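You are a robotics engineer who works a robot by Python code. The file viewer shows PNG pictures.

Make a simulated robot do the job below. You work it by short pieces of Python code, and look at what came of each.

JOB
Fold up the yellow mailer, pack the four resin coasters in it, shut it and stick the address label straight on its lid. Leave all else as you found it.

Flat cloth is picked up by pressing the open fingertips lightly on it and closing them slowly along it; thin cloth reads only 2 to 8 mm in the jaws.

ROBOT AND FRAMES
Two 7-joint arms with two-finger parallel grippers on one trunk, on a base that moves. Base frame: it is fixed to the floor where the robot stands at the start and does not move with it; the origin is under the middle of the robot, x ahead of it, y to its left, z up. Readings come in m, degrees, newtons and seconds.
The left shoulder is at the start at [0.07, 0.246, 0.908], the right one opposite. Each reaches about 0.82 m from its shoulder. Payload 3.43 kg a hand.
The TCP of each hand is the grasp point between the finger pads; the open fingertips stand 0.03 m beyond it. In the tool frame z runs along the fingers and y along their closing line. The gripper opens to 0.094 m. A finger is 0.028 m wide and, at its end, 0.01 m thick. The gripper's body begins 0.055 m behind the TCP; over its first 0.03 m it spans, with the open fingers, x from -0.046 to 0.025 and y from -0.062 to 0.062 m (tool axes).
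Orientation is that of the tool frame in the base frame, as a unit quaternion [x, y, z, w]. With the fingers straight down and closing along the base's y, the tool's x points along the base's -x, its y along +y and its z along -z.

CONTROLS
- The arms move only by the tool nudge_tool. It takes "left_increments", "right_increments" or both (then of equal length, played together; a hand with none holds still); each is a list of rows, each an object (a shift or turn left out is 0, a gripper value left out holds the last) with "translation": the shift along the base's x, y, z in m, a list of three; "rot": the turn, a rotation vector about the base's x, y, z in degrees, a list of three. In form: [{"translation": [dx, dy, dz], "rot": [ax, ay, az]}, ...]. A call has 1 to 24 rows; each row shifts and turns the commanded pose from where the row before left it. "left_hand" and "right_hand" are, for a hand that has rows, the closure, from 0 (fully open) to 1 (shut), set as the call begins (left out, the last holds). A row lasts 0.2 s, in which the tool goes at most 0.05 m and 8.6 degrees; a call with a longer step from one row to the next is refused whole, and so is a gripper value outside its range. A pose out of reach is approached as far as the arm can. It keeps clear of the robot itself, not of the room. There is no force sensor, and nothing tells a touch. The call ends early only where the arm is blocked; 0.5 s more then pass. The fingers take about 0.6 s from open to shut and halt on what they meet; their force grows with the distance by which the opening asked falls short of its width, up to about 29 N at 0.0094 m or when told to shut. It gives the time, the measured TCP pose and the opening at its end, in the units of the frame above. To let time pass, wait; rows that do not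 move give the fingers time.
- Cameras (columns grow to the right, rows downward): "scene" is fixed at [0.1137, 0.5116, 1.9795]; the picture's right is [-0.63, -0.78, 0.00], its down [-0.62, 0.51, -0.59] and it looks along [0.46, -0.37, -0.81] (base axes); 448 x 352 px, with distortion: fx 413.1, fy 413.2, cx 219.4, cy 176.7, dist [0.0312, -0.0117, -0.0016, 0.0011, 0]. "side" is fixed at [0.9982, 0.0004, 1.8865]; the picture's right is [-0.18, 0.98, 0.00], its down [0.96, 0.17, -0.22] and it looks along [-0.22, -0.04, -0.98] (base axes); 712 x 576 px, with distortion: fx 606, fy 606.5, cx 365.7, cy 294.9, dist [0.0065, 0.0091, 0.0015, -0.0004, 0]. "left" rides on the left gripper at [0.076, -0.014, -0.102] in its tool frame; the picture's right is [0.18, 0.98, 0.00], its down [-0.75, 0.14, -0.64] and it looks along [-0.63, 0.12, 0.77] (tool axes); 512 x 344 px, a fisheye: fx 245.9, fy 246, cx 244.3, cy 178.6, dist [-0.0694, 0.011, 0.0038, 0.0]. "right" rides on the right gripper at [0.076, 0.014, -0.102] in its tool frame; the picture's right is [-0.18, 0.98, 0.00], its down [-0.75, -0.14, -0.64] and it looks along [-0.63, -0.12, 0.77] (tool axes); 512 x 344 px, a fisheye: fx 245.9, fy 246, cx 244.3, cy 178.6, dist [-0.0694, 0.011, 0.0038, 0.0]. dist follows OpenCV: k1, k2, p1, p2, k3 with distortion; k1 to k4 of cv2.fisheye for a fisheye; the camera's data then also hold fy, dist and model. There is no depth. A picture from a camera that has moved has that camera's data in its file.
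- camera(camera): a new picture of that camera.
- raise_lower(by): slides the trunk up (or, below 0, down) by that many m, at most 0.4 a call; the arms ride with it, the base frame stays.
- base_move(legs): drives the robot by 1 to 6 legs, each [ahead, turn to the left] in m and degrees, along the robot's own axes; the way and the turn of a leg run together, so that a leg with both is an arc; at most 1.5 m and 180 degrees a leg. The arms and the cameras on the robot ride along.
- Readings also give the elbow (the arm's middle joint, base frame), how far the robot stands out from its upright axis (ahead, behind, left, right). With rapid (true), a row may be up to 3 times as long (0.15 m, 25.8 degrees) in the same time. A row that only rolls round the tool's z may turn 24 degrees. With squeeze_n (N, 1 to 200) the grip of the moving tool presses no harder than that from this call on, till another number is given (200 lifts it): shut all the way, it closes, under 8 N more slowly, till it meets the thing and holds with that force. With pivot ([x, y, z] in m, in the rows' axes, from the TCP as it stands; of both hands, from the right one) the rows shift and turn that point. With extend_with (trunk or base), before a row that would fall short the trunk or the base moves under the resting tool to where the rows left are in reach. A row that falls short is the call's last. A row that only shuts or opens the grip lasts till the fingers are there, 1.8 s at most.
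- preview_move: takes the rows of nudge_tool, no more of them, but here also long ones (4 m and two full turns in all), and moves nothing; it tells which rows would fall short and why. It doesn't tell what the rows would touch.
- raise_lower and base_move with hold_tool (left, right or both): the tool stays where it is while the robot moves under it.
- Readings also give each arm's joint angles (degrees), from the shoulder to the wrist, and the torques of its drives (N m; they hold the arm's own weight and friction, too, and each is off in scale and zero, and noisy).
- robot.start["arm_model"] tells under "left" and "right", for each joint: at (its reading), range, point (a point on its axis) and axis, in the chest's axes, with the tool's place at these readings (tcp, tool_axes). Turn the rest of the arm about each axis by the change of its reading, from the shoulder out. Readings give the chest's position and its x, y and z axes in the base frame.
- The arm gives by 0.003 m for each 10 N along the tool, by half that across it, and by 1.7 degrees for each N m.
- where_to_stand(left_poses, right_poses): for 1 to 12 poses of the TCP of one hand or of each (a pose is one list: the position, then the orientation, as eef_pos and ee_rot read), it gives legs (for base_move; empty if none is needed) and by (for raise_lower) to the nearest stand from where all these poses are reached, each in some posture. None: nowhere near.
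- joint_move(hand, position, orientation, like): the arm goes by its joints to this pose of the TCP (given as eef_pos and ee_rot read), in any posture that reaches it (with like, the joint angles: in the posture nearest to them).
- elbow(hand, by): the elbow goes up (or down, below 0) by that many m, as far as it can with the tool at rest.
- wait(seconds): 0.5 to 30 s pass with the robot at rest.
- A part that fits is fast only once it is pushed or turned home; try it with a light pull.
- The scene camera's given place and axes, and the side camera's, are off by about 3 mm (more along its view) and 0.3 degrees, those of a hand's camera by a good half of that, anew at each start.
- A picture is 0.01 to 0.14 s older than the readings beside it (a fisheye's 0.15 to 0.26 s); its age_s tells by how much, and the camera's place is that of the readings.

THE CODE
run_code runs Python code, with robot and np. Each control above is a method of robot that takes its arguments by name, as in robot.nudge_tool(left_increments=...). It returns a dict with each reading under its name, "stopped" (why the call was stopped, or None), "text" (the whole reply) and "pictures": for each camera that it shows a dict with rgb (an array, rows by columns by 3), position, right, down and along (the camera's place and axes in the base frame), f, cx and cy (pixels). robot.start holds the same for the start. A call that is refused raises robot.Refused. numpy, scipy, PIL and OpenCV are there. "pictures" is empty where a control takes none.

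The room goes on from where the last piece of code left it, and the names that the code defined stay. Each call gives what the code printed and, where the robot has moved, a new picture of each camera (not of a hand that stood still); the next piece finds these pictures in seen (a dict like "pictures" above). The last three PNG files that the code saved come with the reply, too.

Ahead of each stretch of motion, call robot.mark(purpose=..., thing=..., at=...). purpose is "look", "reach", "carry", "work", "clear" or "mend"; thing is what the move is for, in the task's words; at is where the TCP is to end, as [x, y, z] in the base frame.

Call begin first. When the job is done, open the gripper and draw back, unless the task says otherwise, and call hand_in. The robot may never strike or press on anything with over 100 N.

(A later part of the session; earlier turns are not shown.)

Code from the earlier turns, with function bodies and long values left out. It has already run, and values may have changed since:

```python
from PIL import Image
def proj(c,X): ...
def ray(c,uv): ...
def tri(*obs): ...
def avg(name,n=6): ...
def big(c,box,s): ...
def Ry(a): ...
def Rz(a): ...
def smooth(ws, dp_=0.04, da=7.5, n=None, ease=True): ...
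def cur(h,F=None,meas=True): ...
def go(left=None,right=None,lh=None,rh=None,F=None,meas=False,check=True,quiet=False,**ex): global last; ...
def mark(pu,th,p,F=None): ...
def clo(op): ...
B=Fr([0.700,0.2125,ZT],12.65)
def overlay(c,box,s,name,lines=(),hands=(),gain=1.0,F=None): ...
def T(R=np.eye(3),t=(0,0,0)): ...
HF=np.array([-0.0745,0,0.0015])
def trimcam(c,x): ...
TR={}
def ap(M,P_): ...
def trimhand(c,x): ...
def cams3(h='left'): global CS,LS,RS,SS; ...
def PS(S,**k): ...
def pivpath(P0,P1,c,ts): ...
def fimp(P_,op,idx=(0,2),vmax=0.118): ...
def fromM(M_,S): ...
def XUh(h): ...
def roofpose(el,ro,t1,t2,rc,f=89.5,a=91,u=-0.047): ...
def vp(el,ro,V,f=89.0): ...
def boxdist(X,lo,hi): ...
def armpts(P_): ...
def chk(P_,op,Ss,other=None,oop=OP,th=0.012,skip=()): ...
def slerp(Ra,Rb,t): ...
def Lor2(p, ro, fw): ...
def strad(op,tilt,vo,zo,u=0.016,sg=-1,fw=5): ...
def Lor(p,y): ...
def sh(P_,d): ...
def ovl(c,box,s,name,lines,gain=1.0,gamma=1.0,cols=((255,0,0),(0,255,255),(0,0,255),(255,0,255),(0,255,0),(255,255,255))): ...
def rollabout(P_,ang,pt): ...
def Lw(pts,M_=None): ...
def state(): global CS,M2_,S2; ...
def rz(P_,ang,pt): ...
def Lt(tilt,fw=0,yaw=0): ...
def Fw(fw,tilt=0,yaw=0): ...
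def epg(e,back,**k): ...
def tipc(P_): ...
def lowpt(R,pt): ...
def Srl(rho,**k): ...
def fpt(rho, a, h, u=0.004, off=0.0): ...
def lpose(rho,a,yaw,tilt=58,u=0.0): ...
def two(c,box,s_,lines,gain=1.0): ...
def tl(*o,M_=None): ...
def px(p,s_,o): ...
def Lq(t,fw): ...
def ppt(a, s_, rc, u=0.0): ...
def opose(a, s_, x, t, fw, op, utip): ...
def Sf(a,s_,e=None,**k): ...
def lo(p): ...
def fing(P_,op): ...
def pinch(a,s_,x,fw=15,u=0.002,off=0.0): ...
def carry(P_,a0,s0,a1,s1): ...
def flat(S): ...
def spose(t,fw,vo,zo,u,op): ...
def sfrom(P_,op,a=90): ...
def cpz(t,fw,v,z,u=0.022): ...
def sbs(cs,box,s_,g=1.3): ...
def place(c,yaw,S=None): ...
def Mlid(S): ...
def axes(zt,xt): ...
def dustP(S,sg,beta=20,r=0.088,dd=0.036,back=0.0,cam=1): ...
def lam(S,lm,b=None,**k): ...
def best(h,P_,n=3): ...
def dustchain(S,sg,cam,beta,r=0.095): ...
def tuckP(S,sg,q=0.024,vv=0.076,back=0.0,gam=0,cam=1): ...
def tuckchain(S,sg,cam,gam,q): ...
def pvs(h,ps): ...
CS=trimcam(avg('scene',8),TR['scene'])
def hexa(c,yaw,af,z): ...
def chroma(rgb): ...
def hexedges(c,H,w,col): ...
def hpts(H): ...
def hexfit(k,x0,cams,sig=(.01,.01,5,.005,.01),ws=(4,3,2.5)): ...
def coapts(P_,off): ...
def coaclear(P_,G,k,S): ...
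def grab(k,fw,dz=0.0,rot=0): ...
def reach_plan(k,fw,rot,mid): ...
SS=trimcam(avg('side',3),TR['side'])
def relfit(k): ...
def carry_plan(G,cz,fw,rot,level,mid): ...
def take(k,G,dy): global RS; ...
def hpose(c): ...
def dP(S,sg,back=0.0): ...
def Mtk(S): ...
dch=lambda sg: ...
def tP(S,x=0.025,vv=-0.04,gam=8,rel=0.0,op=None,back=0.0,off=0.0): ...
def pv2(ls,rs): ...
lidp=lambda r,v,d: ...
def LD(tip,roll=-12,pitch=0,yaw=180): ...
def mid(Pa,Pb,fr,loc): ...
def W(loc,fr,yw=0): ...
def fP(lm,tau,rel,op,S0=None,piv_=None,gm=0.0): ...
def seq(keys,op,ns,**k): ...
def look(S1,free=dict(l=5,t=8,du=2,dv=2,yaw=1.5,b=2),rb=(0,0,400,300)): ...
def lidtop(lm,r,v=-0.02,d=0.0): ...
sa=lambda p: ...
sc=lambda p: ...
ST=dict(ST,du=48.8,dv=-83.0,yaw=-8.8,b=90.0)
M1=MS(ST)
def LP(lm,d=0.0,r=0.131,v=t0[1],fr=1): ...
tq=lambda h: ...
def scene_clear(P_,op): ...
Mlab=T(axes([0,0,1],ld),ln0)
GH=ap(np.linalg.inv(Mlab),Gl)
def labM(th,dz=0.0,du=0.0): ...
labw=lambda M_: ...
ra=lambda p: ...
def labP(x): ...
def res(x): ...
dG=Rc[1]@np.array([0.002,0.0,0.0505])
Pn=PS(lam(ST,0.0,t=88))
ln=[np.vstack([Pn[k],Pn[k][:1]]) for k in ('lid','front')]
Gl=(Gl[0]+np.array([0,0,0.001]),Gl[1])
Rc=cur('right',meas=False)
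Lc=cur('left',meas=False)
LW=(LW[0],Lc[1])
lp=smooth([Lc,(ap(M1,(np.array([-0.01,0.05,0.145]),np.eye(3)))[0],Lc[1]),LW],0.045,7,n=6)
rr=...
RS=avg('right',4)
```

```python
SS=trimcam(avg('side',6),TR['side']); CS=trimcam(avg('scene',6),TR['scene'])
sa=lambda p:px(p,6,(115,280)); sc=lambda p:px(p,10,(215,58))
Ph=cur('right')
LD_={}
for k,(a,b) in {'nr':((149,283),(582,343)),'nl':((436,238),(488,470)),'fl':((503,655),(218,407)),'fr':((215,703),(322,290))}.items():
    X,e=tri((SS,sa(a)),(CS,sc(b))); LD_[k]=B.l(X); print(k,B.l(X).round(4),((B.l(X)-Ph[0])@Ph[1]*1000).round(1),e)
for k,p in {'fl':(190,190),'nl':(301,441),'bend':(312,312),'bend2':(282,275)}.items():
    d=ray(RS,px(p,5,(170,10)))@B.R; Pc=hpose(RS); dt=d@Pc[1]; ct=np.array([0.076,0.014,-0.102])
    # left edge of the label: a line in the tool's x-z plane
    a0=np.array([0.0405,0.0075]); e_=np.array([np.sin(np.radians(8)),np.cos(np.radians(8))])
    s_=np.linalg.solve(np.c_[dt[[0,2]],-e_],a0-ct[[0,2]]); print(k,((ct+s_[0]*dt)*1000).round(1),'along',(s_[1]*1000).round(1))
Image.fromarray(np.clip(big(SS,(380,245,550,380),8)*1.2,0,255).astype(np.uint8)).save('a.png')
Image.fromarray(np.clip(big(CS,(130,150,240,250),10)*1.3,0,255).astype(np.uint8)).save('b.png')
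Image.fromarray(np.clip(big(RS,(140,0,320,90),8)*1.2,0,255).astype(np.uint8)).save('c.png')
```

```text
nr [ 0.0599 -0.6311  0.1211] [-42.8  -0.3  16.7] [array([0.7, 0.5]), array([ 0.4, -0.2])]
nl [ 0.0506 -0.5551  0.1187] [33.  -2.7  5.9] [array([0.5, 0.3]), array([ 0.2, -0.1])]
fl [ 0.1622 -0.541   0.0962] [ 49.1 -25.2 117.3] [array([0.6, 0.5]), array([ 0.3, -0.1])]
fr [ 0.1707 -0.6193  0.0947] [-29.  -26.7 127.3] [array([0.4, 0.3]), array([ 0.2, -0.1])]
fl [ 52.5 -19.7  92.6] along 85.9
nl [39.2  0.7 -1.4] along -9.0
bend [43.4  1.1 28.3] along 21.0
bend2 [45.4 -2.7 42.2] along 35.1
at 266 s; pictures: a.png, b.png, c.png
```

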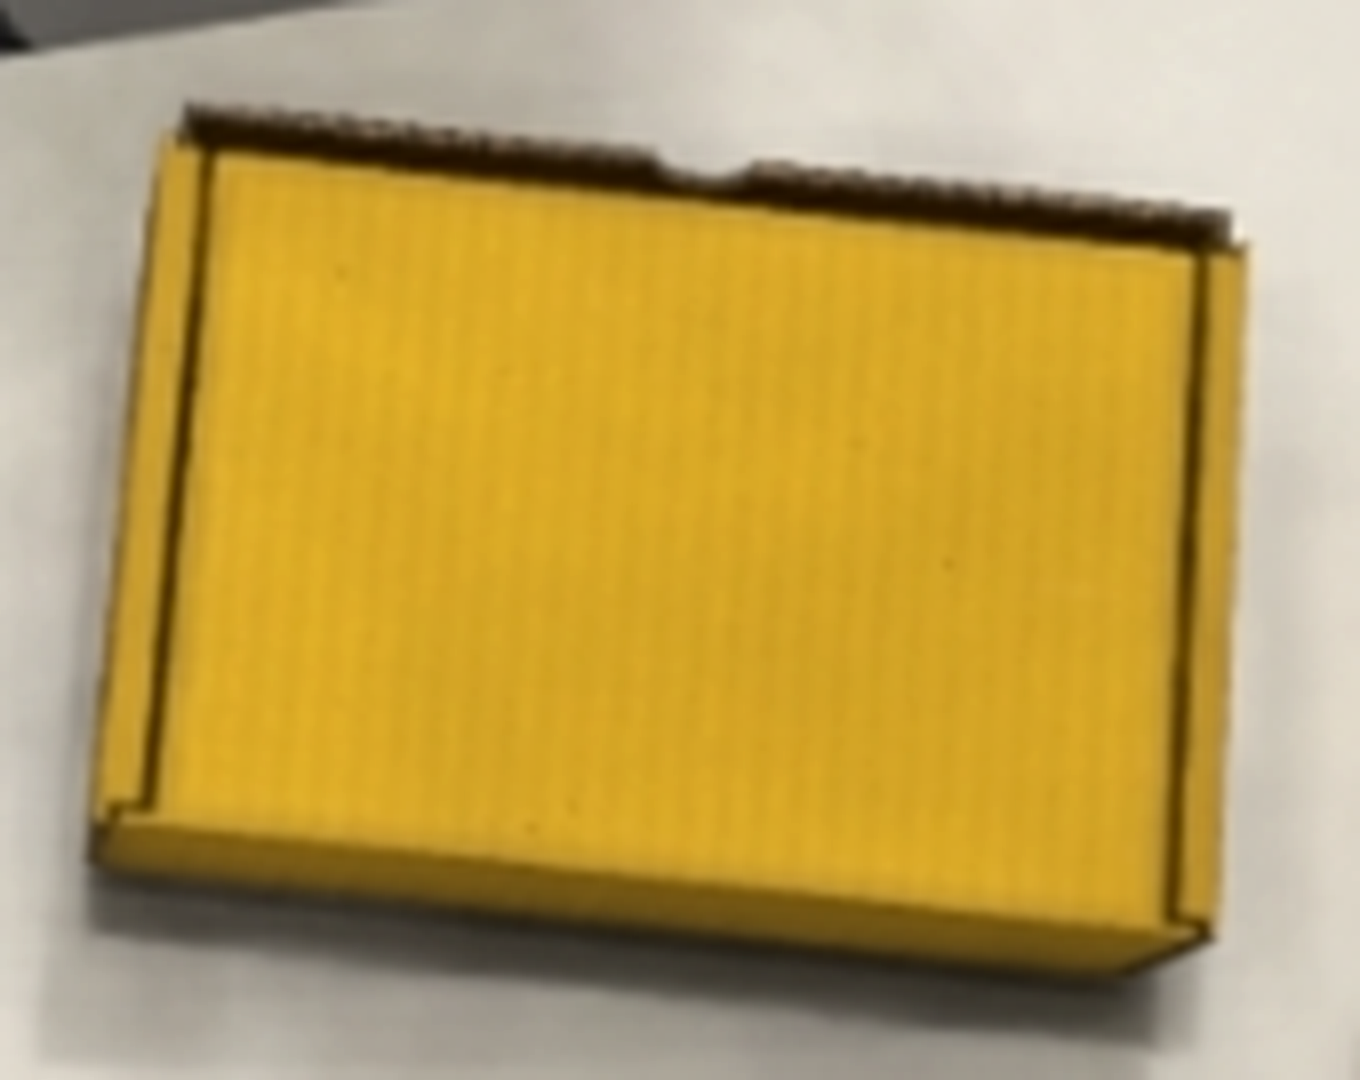

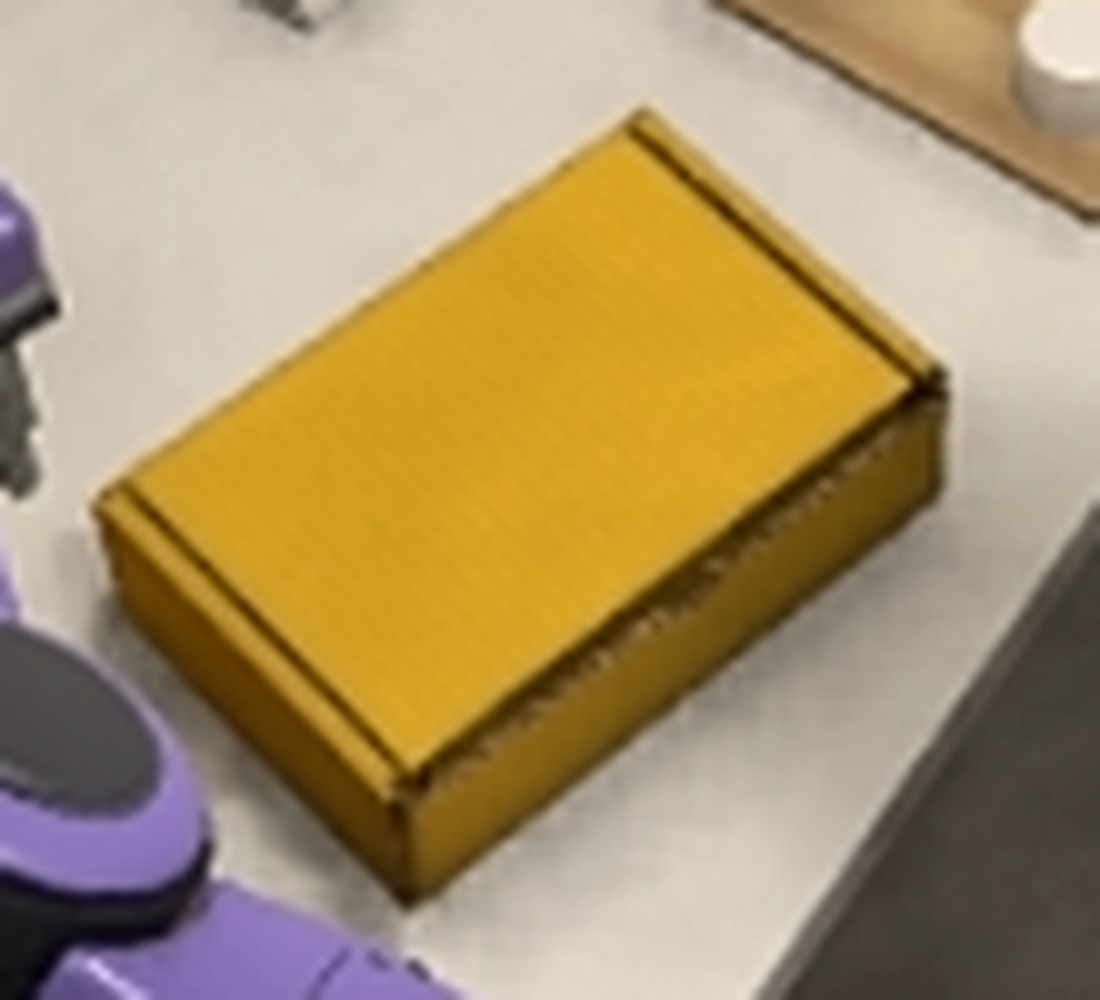

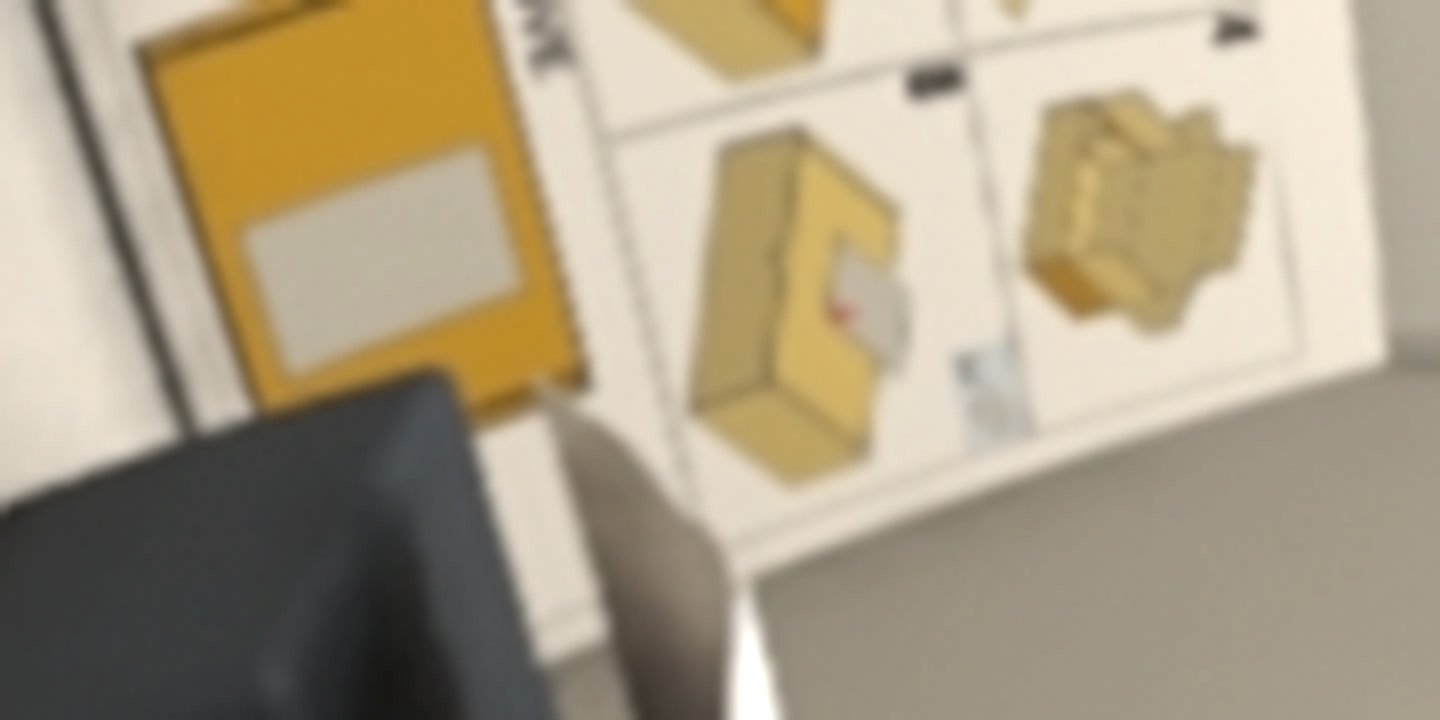

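```python
from scipy.ndimage import map_coordinates
def edgefit(c,A,Bp,z,w=0.004,n=24,sign=0,ch=None,mode='grad'):
    # straight edge near A-Bp (B frame, at height z): returns points on it
    im=c['rgb'].astype(float); g=im.mean(2) if ch is None else im@np.array(ch,float)
    A=np.array(A[:2],float); Bp=np.array(Bp[:2],float); t=(Bp-A)/np.linalg.norm(Bp-A); nn=np.array([-t[1],t[0]]); o=[]
    ss=np.linspace(-w,w,81)
    for a in np.linspace(0,1,n):
        P=A+(Bp-A)*a+ss[:,None]*nn; zz=z if np.isscalar(z) else z[0]+(z[1]-z[0])*a
        uv=proj(c,B.w(np.c_[P,np.full(len(P),zz)])); pr=map_coordinates(g,[uv[:,1],uv[:,0]],order=3)
        if mode=='dark': i=np.argmin(pr)
        else:
            d=np.gradient(pr); d=np.abs(d) if sign==0 else d*sign; i=np.argmax(d)
        o.append(P[i])
    return np.array(o)
Lb=lambda u,v:(M1@np.array([u,v,0.0785,1]))[:3]
def inloc(P): return np.array([lo(np.r_[p,0.0785])[:2] for p in P])
for nm,(a,b),k in (('gapL',((-0.06,0.1065),(0.06,0.1065)),dict(mode='dark')),('gapR',((-0.06,-0.1065),(0.06,-0.1065)),dict(mode='dark')),('front',((-0.072,-0.09),(-0.072,0.09)),dict(sign=-1)),('back',((0.076,-0.09),(0.076,0.09)),dict(sign=1))):
    P=inloc(edgefit(SS,Lb(*a),Lb(*b),0.0785,**k))
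    if nm.startswith('gap'): pf=np.polyfit(P[:,0],P[:,1],1); print(nm,'v',round(pf[1]*1000,1),'yaw',np.degrees(pf[0]).round(2))
    else: pf=np.polyfit(P[:,1],P[:,0],1); print(nm,'u',round(pf[1]*1000,1),'yaw',-np.degrees(pf[0]).round(2))
print(HF)
```

```text
gapL v 106.7 yaw 0.02
gapR v -108.4 yaw 0.03
front u -70.6 yaw 0.02
back u 76.4 yaw -0.13
[-0.0745  0.      0.0015]
at 266 s; pictures: none, as the robot has not moved
```

```python
g_=np.radians(7.9)
MLT=T(axes([0,1,0],[np.sin(g_),0,np.cos(g_)]),np.array([-0.002,0,0.0115]))   # label frame in the tool frame
print(MLT.round(3))
ZL=0.0785; VC=-0.0008
def HP(ut,h,th,dv=0.0,dyaw=0.0):
    R_=Rz(dyaw)@Ry(th); Ml=M1@T(R_,np.array([ut,VC+dv,ZL+h])-R_@np.array([0.0185,0,0])); Mh_=Ml@np.linalg.inv(MLT); return (Mh_[:3,3],Mh_[:3,:3])
Hov=HP(-0.0305,0.048,4); Fin=HP(-0.0345,0.017,15)
Rc=cur('right',meas=False)
ways=[Rc,(np.array([0.03,-0.45,0.148]),slerp(Rc[1],Hov[1],0.25)),(np.array([0.0,-0.22,0.152]),slerp(Rc[1],Hov[1],0.75)),(Hov[0]+np.array([0,-0.025,0.012]),Hov[1]),Hov]
rp=smooth(ways,0.04,6)
print(len(rp),pvs('right',rp+[Fin,(Fin[0]-0.04*Fin[1][:,2],Fin[1])]))
Sc=lam(ST,0,t=88)
for P_ in rp[-4:]+[Fin]: print(lo(P_[0]).round(3),chk(P_,0.001,[Sc],cur('left'),0.04,th=0.02))
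```

```text
[[ 0.137  0.991  0.    -0.002]
 [ 0.     0.     1.     0.   ]
 [ 0.991 -0.137  0.     0.012]
 [ 0.     0.     0.     1.   ]]
14 every row is in reach
[-0.04  -0.089  0.15 ] []
[-0.05  -0.051  0.146] []
[-0.057 -0.014  0.138] []
[-0.06   0.003  0.129] []
[-0.063  0.003  0.103] ['fin-/front 13', 'fin-/lid 7', 'fin-/tuck 10', 'tip+/lid 17', 'tip-/lid 6', 'tip-/tuck 16']
at 266 s; pictures: scene, side
```

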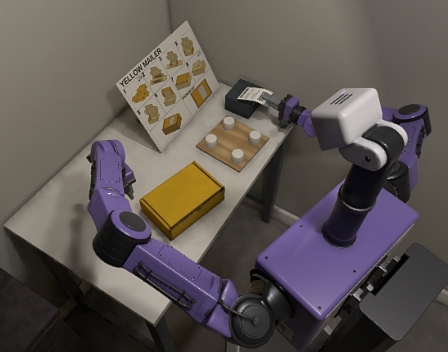

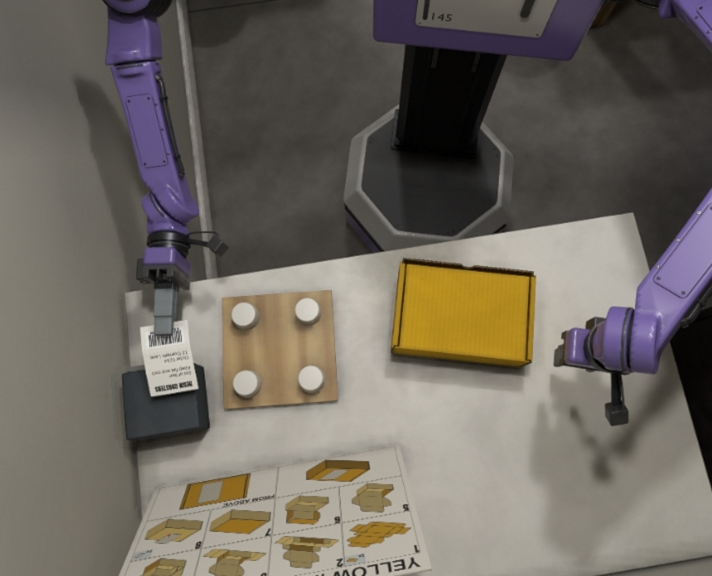

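```python
mark('carry','address label',Fin[0])
go(right=rp)
SS=trimcam(avg('side',6),TR['side']); CS=trimcam(avg('scene',6),TR['scene']); RS=avg('right',4); LS=trimhand(avg('left',4),TR['left'])
Image.fromarray(np.clip(big(SS,(400,235,530,370),8),0,255).astype(np.uint8)).save('a.png')
Image.fromarray(np.clip(big(CS,(140,155,240,245),11),0,255).astype(np.uint8)).save('b.png')
Image.fromarray(np.clip(big(LS,(280,70,480,240),5),0,255).astype(np.uint8)).save('c.png')
```

```text
t 269.7 stopped None
left box [0.1435 0.0597 0.1553] z [ 0. -0. -1.] x [ 0.98 -0.2   0.  ] open 0.0406 [116.9, 22.6, 40.9, 70.3, 106.5, 79.4, 3.9]
right box [-0.0144 -0.0842  0.1259] z [ 0.95 -0.29 -0.07] x [ 0.29  0.96 -0.01] open 0.0005 [51.0, 10.0, 86.0, 101.8, -80.5, 127.0, -42.9]
base [0.2269, 0.0562, 3.6] chest z 1.1535
 err right [-3.4 -1.7 -2.7] [ 0.1 -0.1 -0.3]
at 270 s; pictures: scene, right, side, a.png, b.png, c.png
```

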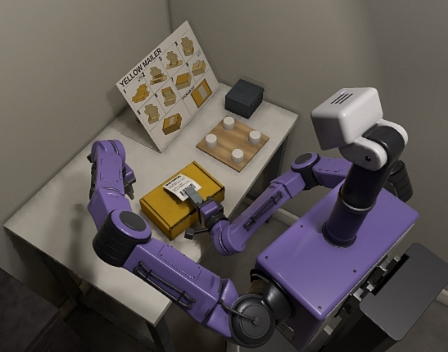

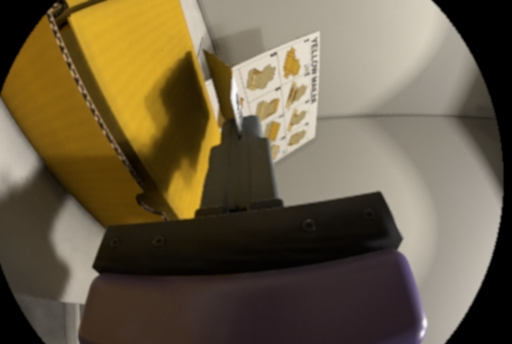

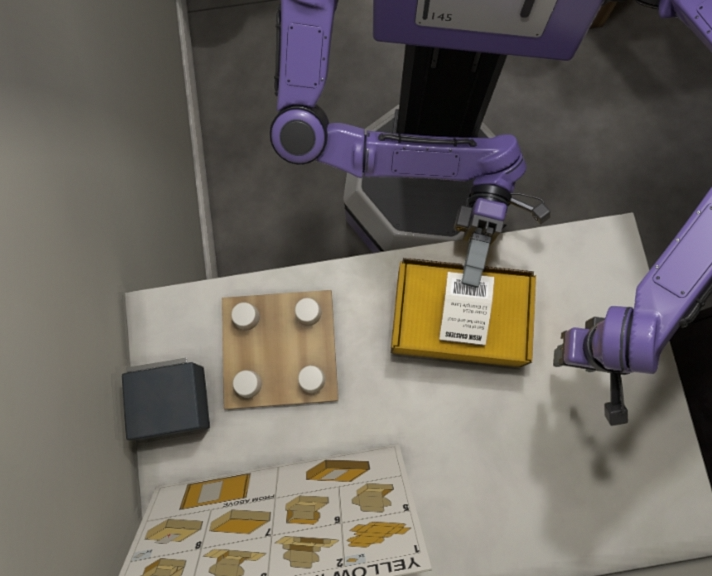

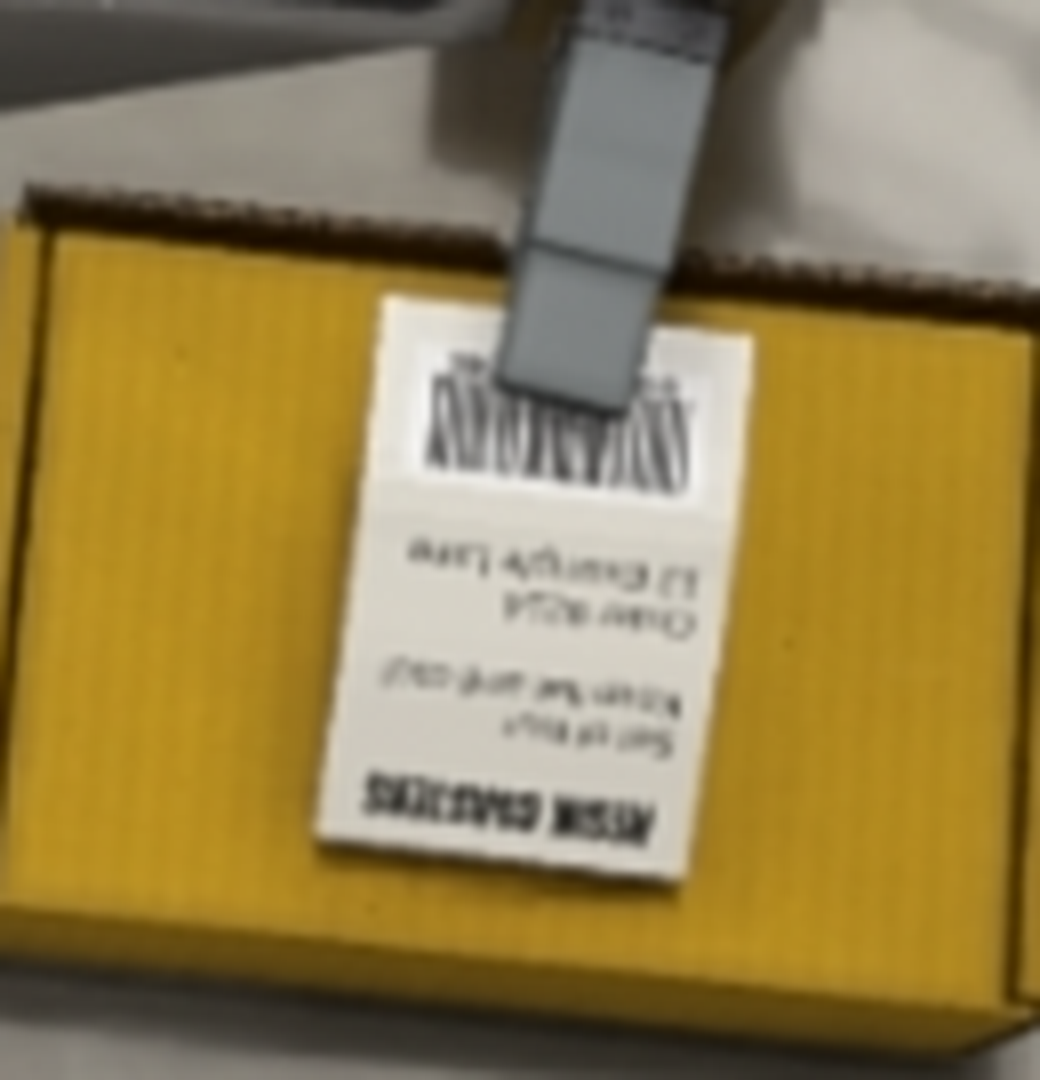

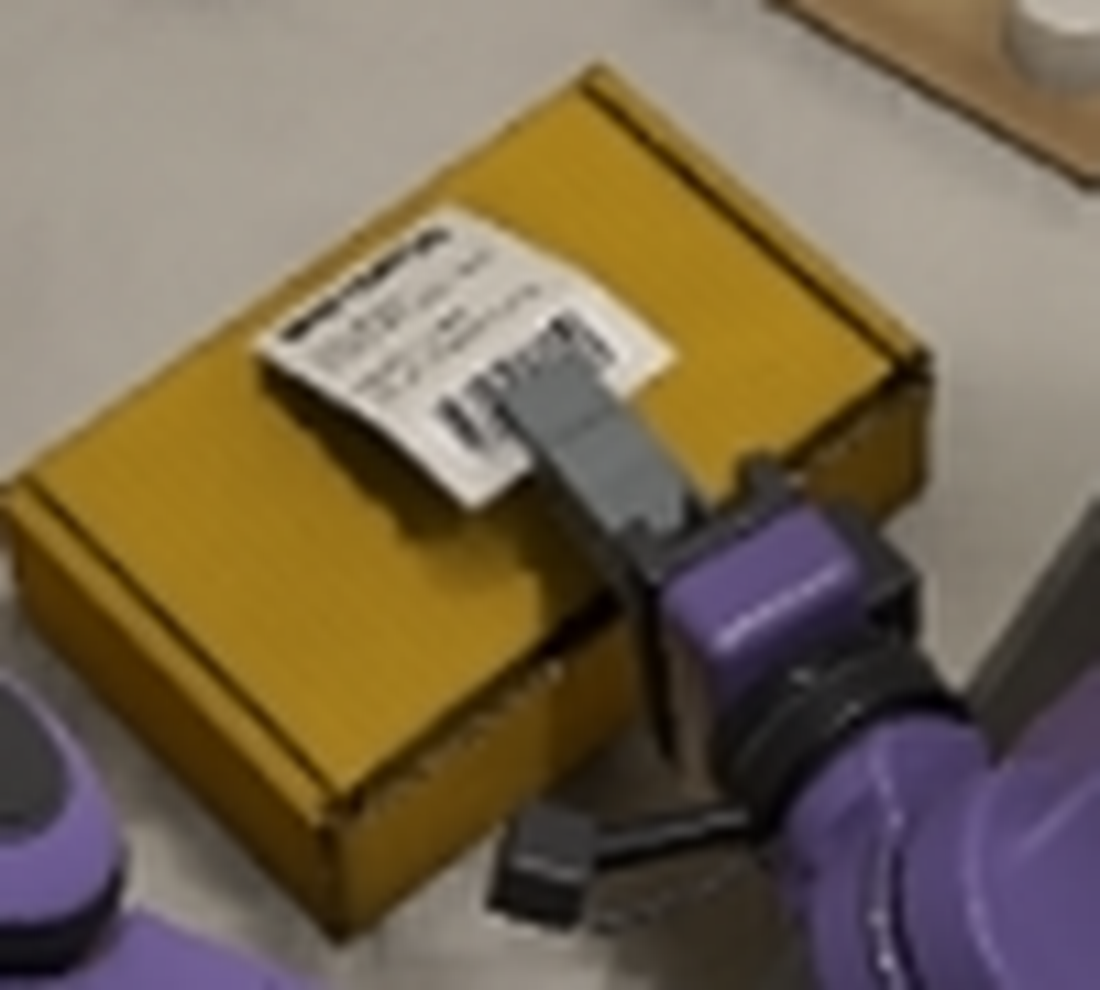

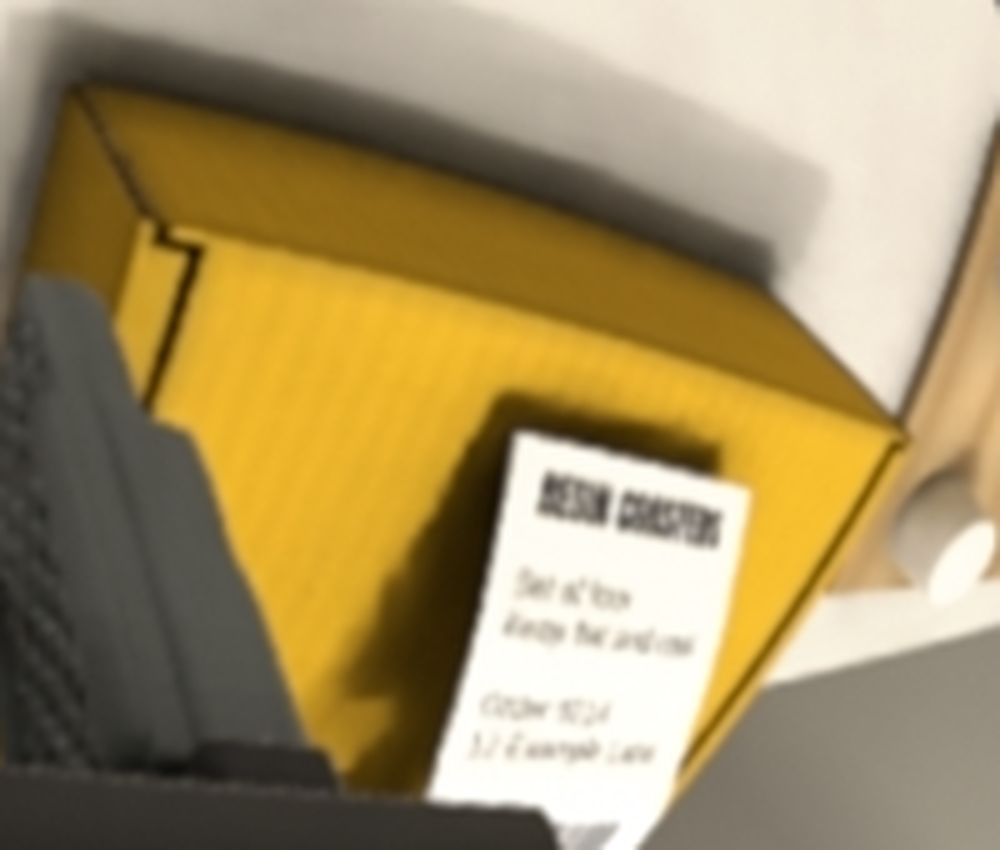

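```python
sa=lambda p:px(p,8,(400,235)); sc=lambda p:px(p,11,(140,155)); sl=lambda p:px(p,5,(280,70))
Q={}
for k,o in {'nr':((SS,sa((383,294))),(CS,sc((680,354)))),'nl':((SS,sa((755,336))),(CS,sc((470,509)))),
            'fl':((SS,sa((685,884))),(CS,sc((253,350))),(LS,sl((512,431)))),'fr':((SS,sa((314,838))),(CS,sc((447,205))),(LS,sl((752,488))))}.items():
    Q[k]=tl(*o,M_=M1)
    if len(o)==3: tl(*o[:2],M_=M1)
# the lid's own corners through the same cameras, for their common bias
for k,o in {'front-right':((SS,sa((56,235))),(CS,sc((895,369)))),'front-left':((SS,sa((1032,335))),(CS,sc((347,793))))}.items(): tl(*o,M_=M1)
def lw(u,v,z): return (M1@np.array([u,v,z,1]))[:3]
def inl(P,z): return np.array([lo(np.r_[p,z])[:2] for p in P])
blue=(0,0,1)
zf=(Q['fl'][2]+Q['fr'][2])/2; zn=(Q['nl'][2]+Q['nr'][2])/2
for nm,a,b,z in (('far',Q['fr'],Q['fl'],zf),):
    a_=a+(b-a)*0.1; b_=b+(a-b)*0.1
    P=inl(edgefit(SS,lw(*a_),lw(*b_),z,ch=blue),z); pf=np.polyfit(P[:,1],P[:,0],1); print(nm,'u',round(pf[1]*1000,1),'yaw',-np.degrees(pf[0]).round(2))
print('near yaw',np.degrees(np.arctan2(-(Q['nl']-Q['nr'])[0],(Q['nl']-Q['nr'])[1])),'long yaw',[np.degrees(np.arctan2((Q['f'+s_]-Q['n'+s_])[1],(Q['f'+s_]-Q['n'+s_])[0])) for s_ in 'lr'])
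print('tip',lo(tipc(cur('right'))),lo(tipc(cur('right',meas=False))))
```

```text
[-0.0086 -0.1267  0.1262] local [-0.0509 -0.0406  0.1262] [array([-0., -0.]), array([ 0., -0.])]
[ 0.0039 -0.0508  0.1257] local [-0.0502  0.0364  0.1257] [array([0.1, 0. ]), array([ 0., -0.])]
[ 0.1087 -0.0677  0.0891] local [0.056  0.0357 0.0891] [array([ 0.1, -1.6]), array([-0.4,  0.3]), array([ 2.4, -1.7])]
[ 0.1102 -0.069   0.0881] local [0.0576 0.0346 0.0881] [array([-0.7, -0.6]), array([-0.4,  0. ])]
[ 0.097  -0.1434  0.0901] local [ 0.056  -0.0409  0.0901] [array([ 0.7, -0.7]), array([0.2, 0.4]), array([ 1.8, -1.2])]
[ 0.0983 -0.1445  0.0901] local [ 0.0575 -0.0418  0.0901] [array([0.1, 0.1]), array([ 0.1, -0. ])]
[-0.0383 -0.1888  0.0753] local [-0.0707 -0.1065  0.0753] [array([0.2, 0.2]), array([ 0.1, -0. ])]
[-0.0065  0.0197  0.0762] local [-0.0713  0.1044  0.0762] [array([-0.4, -0.3]), array([-0.3,  0. ])]
far u 57.3 yaw -0.56
near yaw -0.49665950568204353 long yaw [np.float64(-0.340973411383426), np.float64(-0.20346663038662985)]
tip [-0.03351218 -0.00369972  0.12383792] [-0.03040093 -0.00136171  0.12649307]
at 270 s; pictures: none, as the robot has not moved
```

```python
def HC(ut,h,th): return HP(ut+0.0015,h+0.0015,th,dv=0.002,dyaw=0.4)
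rr=[HC(-0.0295,0.043,4),HC(-0.0283,0.039,4),HC(-0.0285,0.035,4.3),HC(-0.0305,0.031,6.5),HC(-0.0327,0.026,9),HC(-0.0340,0.021,12),HC(-0.0347,0.0175,14.5)]
print(chk(rr[-1],0.001,[Sc],th=0.02))
mark('carry','address label',rr[-1][0])
go(right=rr)
SS=trimcam(avg('side',6),TR['side']); CS=trimcam(avg('scene',6),TR['scene']); RS=avg('right',4); LS=trimhand(avg('left',4),TR['left'])
tgt=np.array([lw(u,v,ZL) for u,v in ((-0.055,-0.0397),(-0.055,0.0381),(0.061,0.0381),(0.061,-0.0397),(-0.055,-0.0397))])
ovl(SS,(400,235,530,370),6,'a.png',[tgt])
ovl(CS,(140,155,240,245),8,'b.png',[tgt])
Image.fromarray(np.clip(big(RS,(120,0,330,220),5)*1.3,0,255).astype(np.uint8)).save('c.png')
```

```text
['fin-/front 15', 'fin-/lid 9', 'fin-/tuck 12', 'tip+/lid 19', 'tip-/lid 8', 'tip-/tuck 18']
t 271.5 stopped None
left box [0.1436 0.0601 0.1551] z [ 0. -0. -1.] x [ 0.98 -0.2   0.  ] open 0.0406 [116.9, 22.6, 40.9, 70.3, 106.5, 79.4, 3.9]
right box [-0.0127 -0.0817  0.1028] z [ 0.93 -0.28 -0.25] x [ 0.28  0.96 -0.04] open 0.0005 [50.6, 10.0, 88.3, 102.4, -69.0, 124.9, -43.5]
base [0.227, 0.0562, 3.6] chest z 1.1535
 err right [-0.2 -1.3 -2.1] [-0.1 -0.  -0.1]
at 272 s; pictures: scene, right, side, a.png, b.png, c.png
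```

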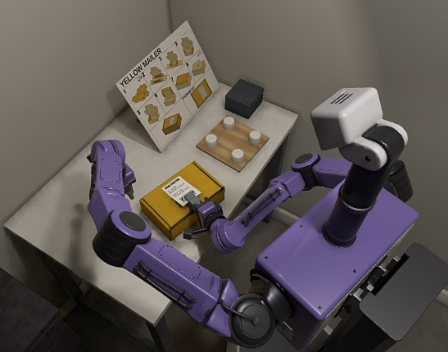

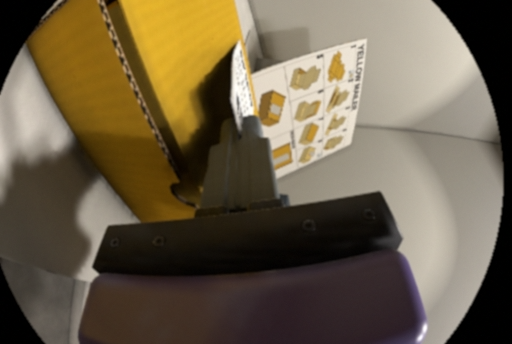

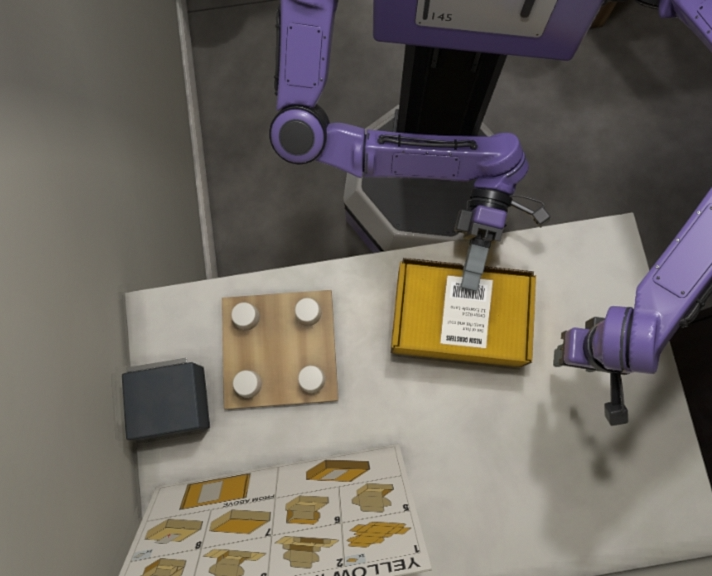

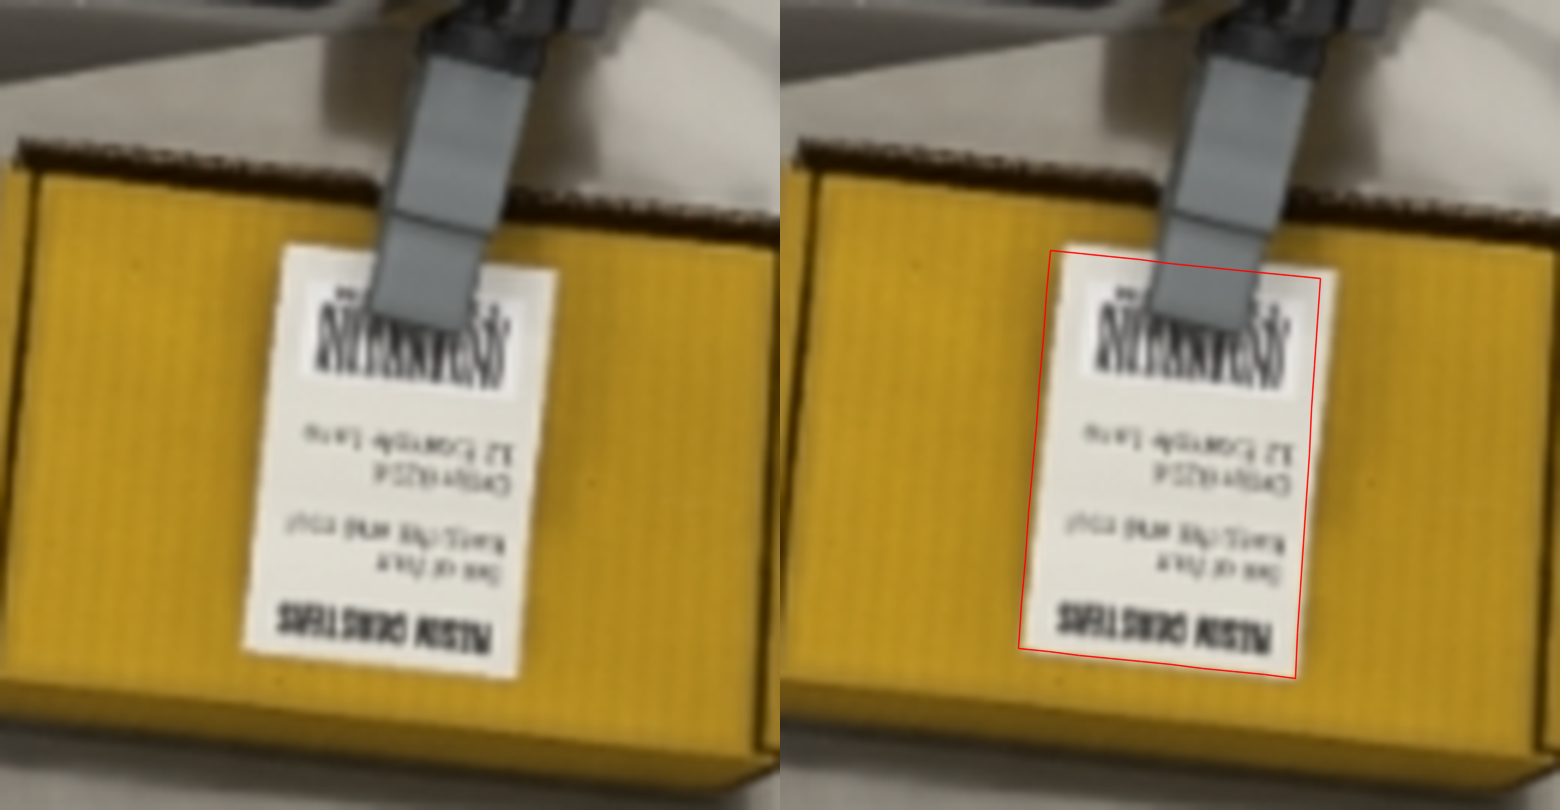

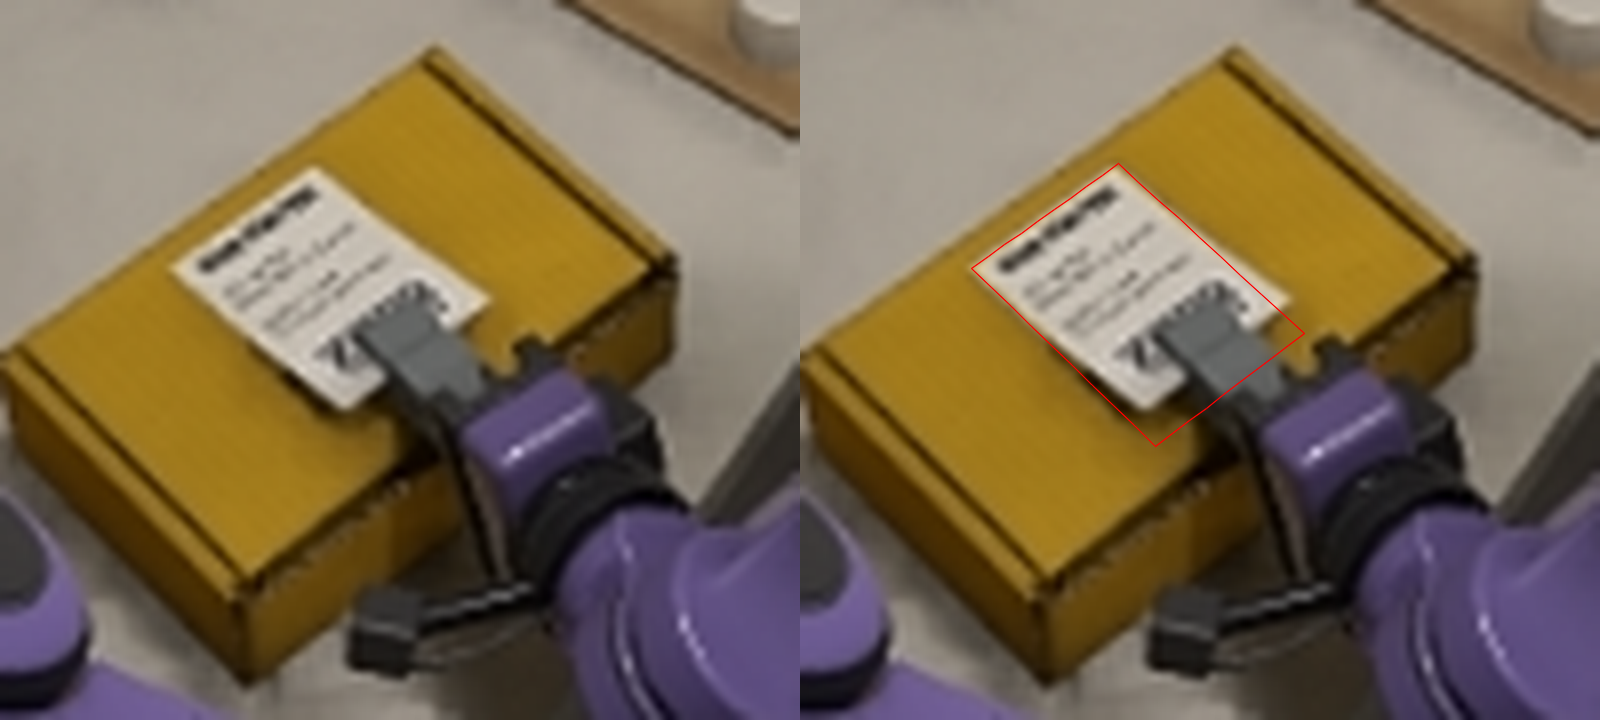

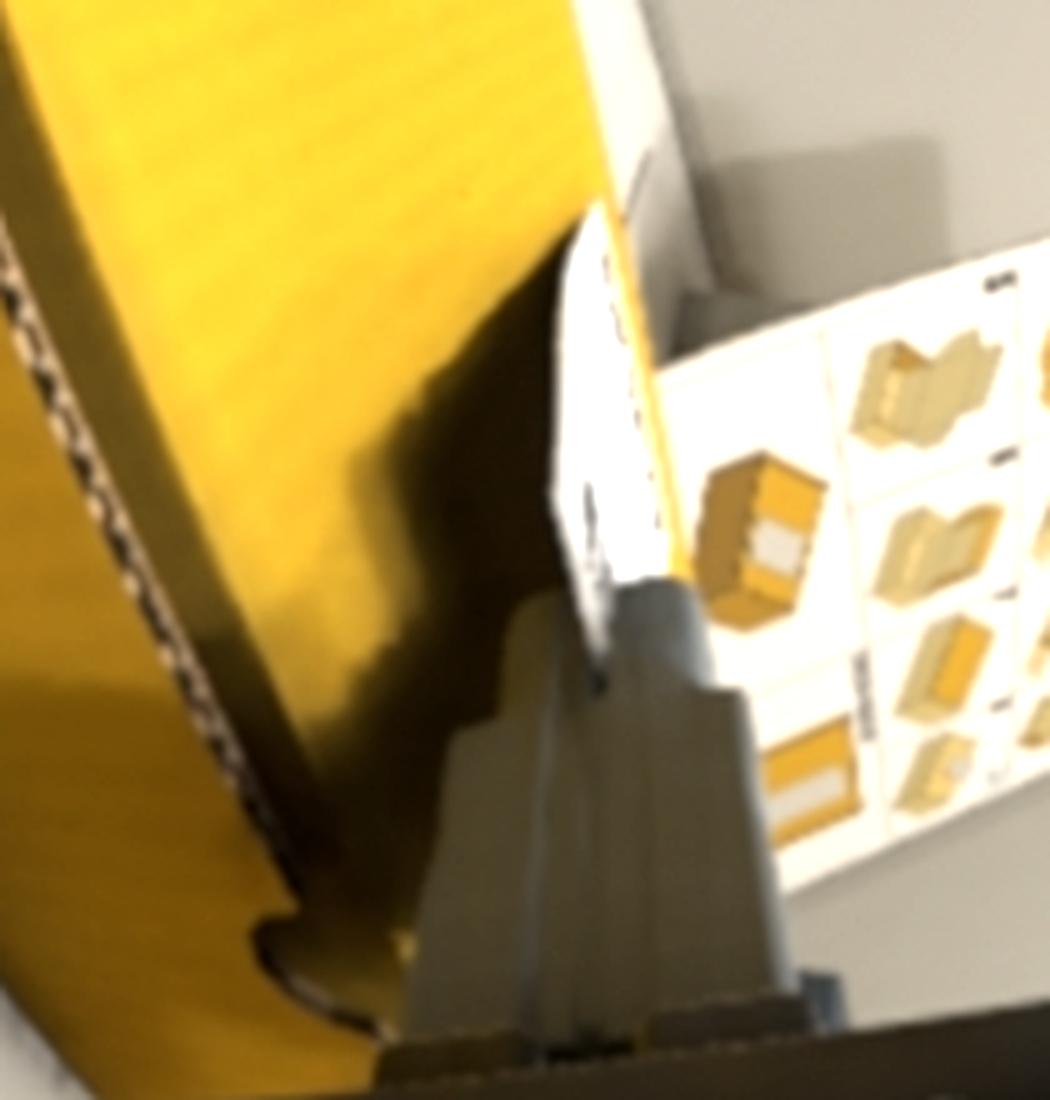

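```python
Lc=cur('left',meas=False)
def LL(u,z,v=VC): return LD((u,v,z),roll=0)
ways=[Lc,LL(0.05,0.118,0.05),LL(0.043,0.102,VC+0.003),LL(0.0425,0.086)]
lp=smooth(ways,0.04,6)+[LL(0.0425,0.081),LL(0.0425,0.0785)]
for P_ in lp: print(lo(tipc(P_)).round(4),chk(P_,0.04,[Sc],cur('right'),0.001,th=0.006))
mark('work','address label',lp[-1][0])
go(left=lp)
q0=tq('left'); print(q0,lo(tipc(cur('left'))))
go(left=[LL(0.0425,0.0765),LL(0.0425,0.0755)])
print((tq('left')-q0).round(2),lo(tipc(cur('left'))))
cams3()
Image.fromarray(np.clip(big(RS,(120,0,360,220),4),0,255).astype(np.uint8)).save('a.png')
ovl(LS,(100,20,400,230),3,'b.png',[tgt])
```

```text
[0.0654 0.1405 0.1247] []
[0.0591 0.1054 0.123 ] []
[0.0533 0.0704 0.1202] []
[0.0478 0.0354 0.1158] []
[0.0431 0.003  0.1032] []
[ 0.0425 -0.0008  0.086 ] []
[ 0.0425 -0.0008  0.081 ] ['tip+/lid 3', 'tip-/lid 3']
[ 0.0425 -0.0008  0.0785] ['tip+/lid 0', 'tip-/lid 0']
t 273.3 stopped None
left box [ 0.0894 -0.1028  0.1088] z [ 0.  0. -1.] x [ 0.99 -0.15  0.  ] open 0.0403 [109.2, 3.0, 46.1, 64.7, 108.3, 75.3, 23.8]
right box [-0.0132 -0.0821  0.1032] z [ 0.93 -0.28 -0.25] x [ 0.28  0.96 -0.04] open 0.0005 [50.6, 10.1, 88.3, 102.4, -68.8, 124.6, -43.3]
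base [0.227, 0.0562, 3.6] chest z 1.154
 err left [-0.4 -1.1  0.3] [ 0.1 -0.2  0.2]
[15.5   2.07  2.62 -1.35  0.3  -0.22  0.1 ] [ 0.04235542 -0.00187282  0.0788003 ]
t 273.9 stopped None
left box [ 0.0888 -0.1013  0.1083] z [ 0. -0. -1.] x [ 0.99 -0.15  0.  ] open 0.0406 [109.2, 3.1, 46.1, 65.1, 108.2, 74.9, 24.2]
right box [-0.0132 -0.0823  0.103 ] z [ 0.93 -0.28 -0.25] x [ 0.28  0.96 -0.04] open 0.0005 [50.6, 10.1, 88.3, 102.4, -68.7, 124.5, -43.2]
base [0.227, 0.0562, 3.6] chest z 1.1538
 err left [-1.   0.4  2.8] [-0.  -0.2  0.2]
[-0.24 -0.2  -0.63  0.15 -0.1  -0.05  0.09] [ 0.04154281 -0.00057532  0.07830024]
at 274 s; pictures: scene, left, side, a.png, b.png
```

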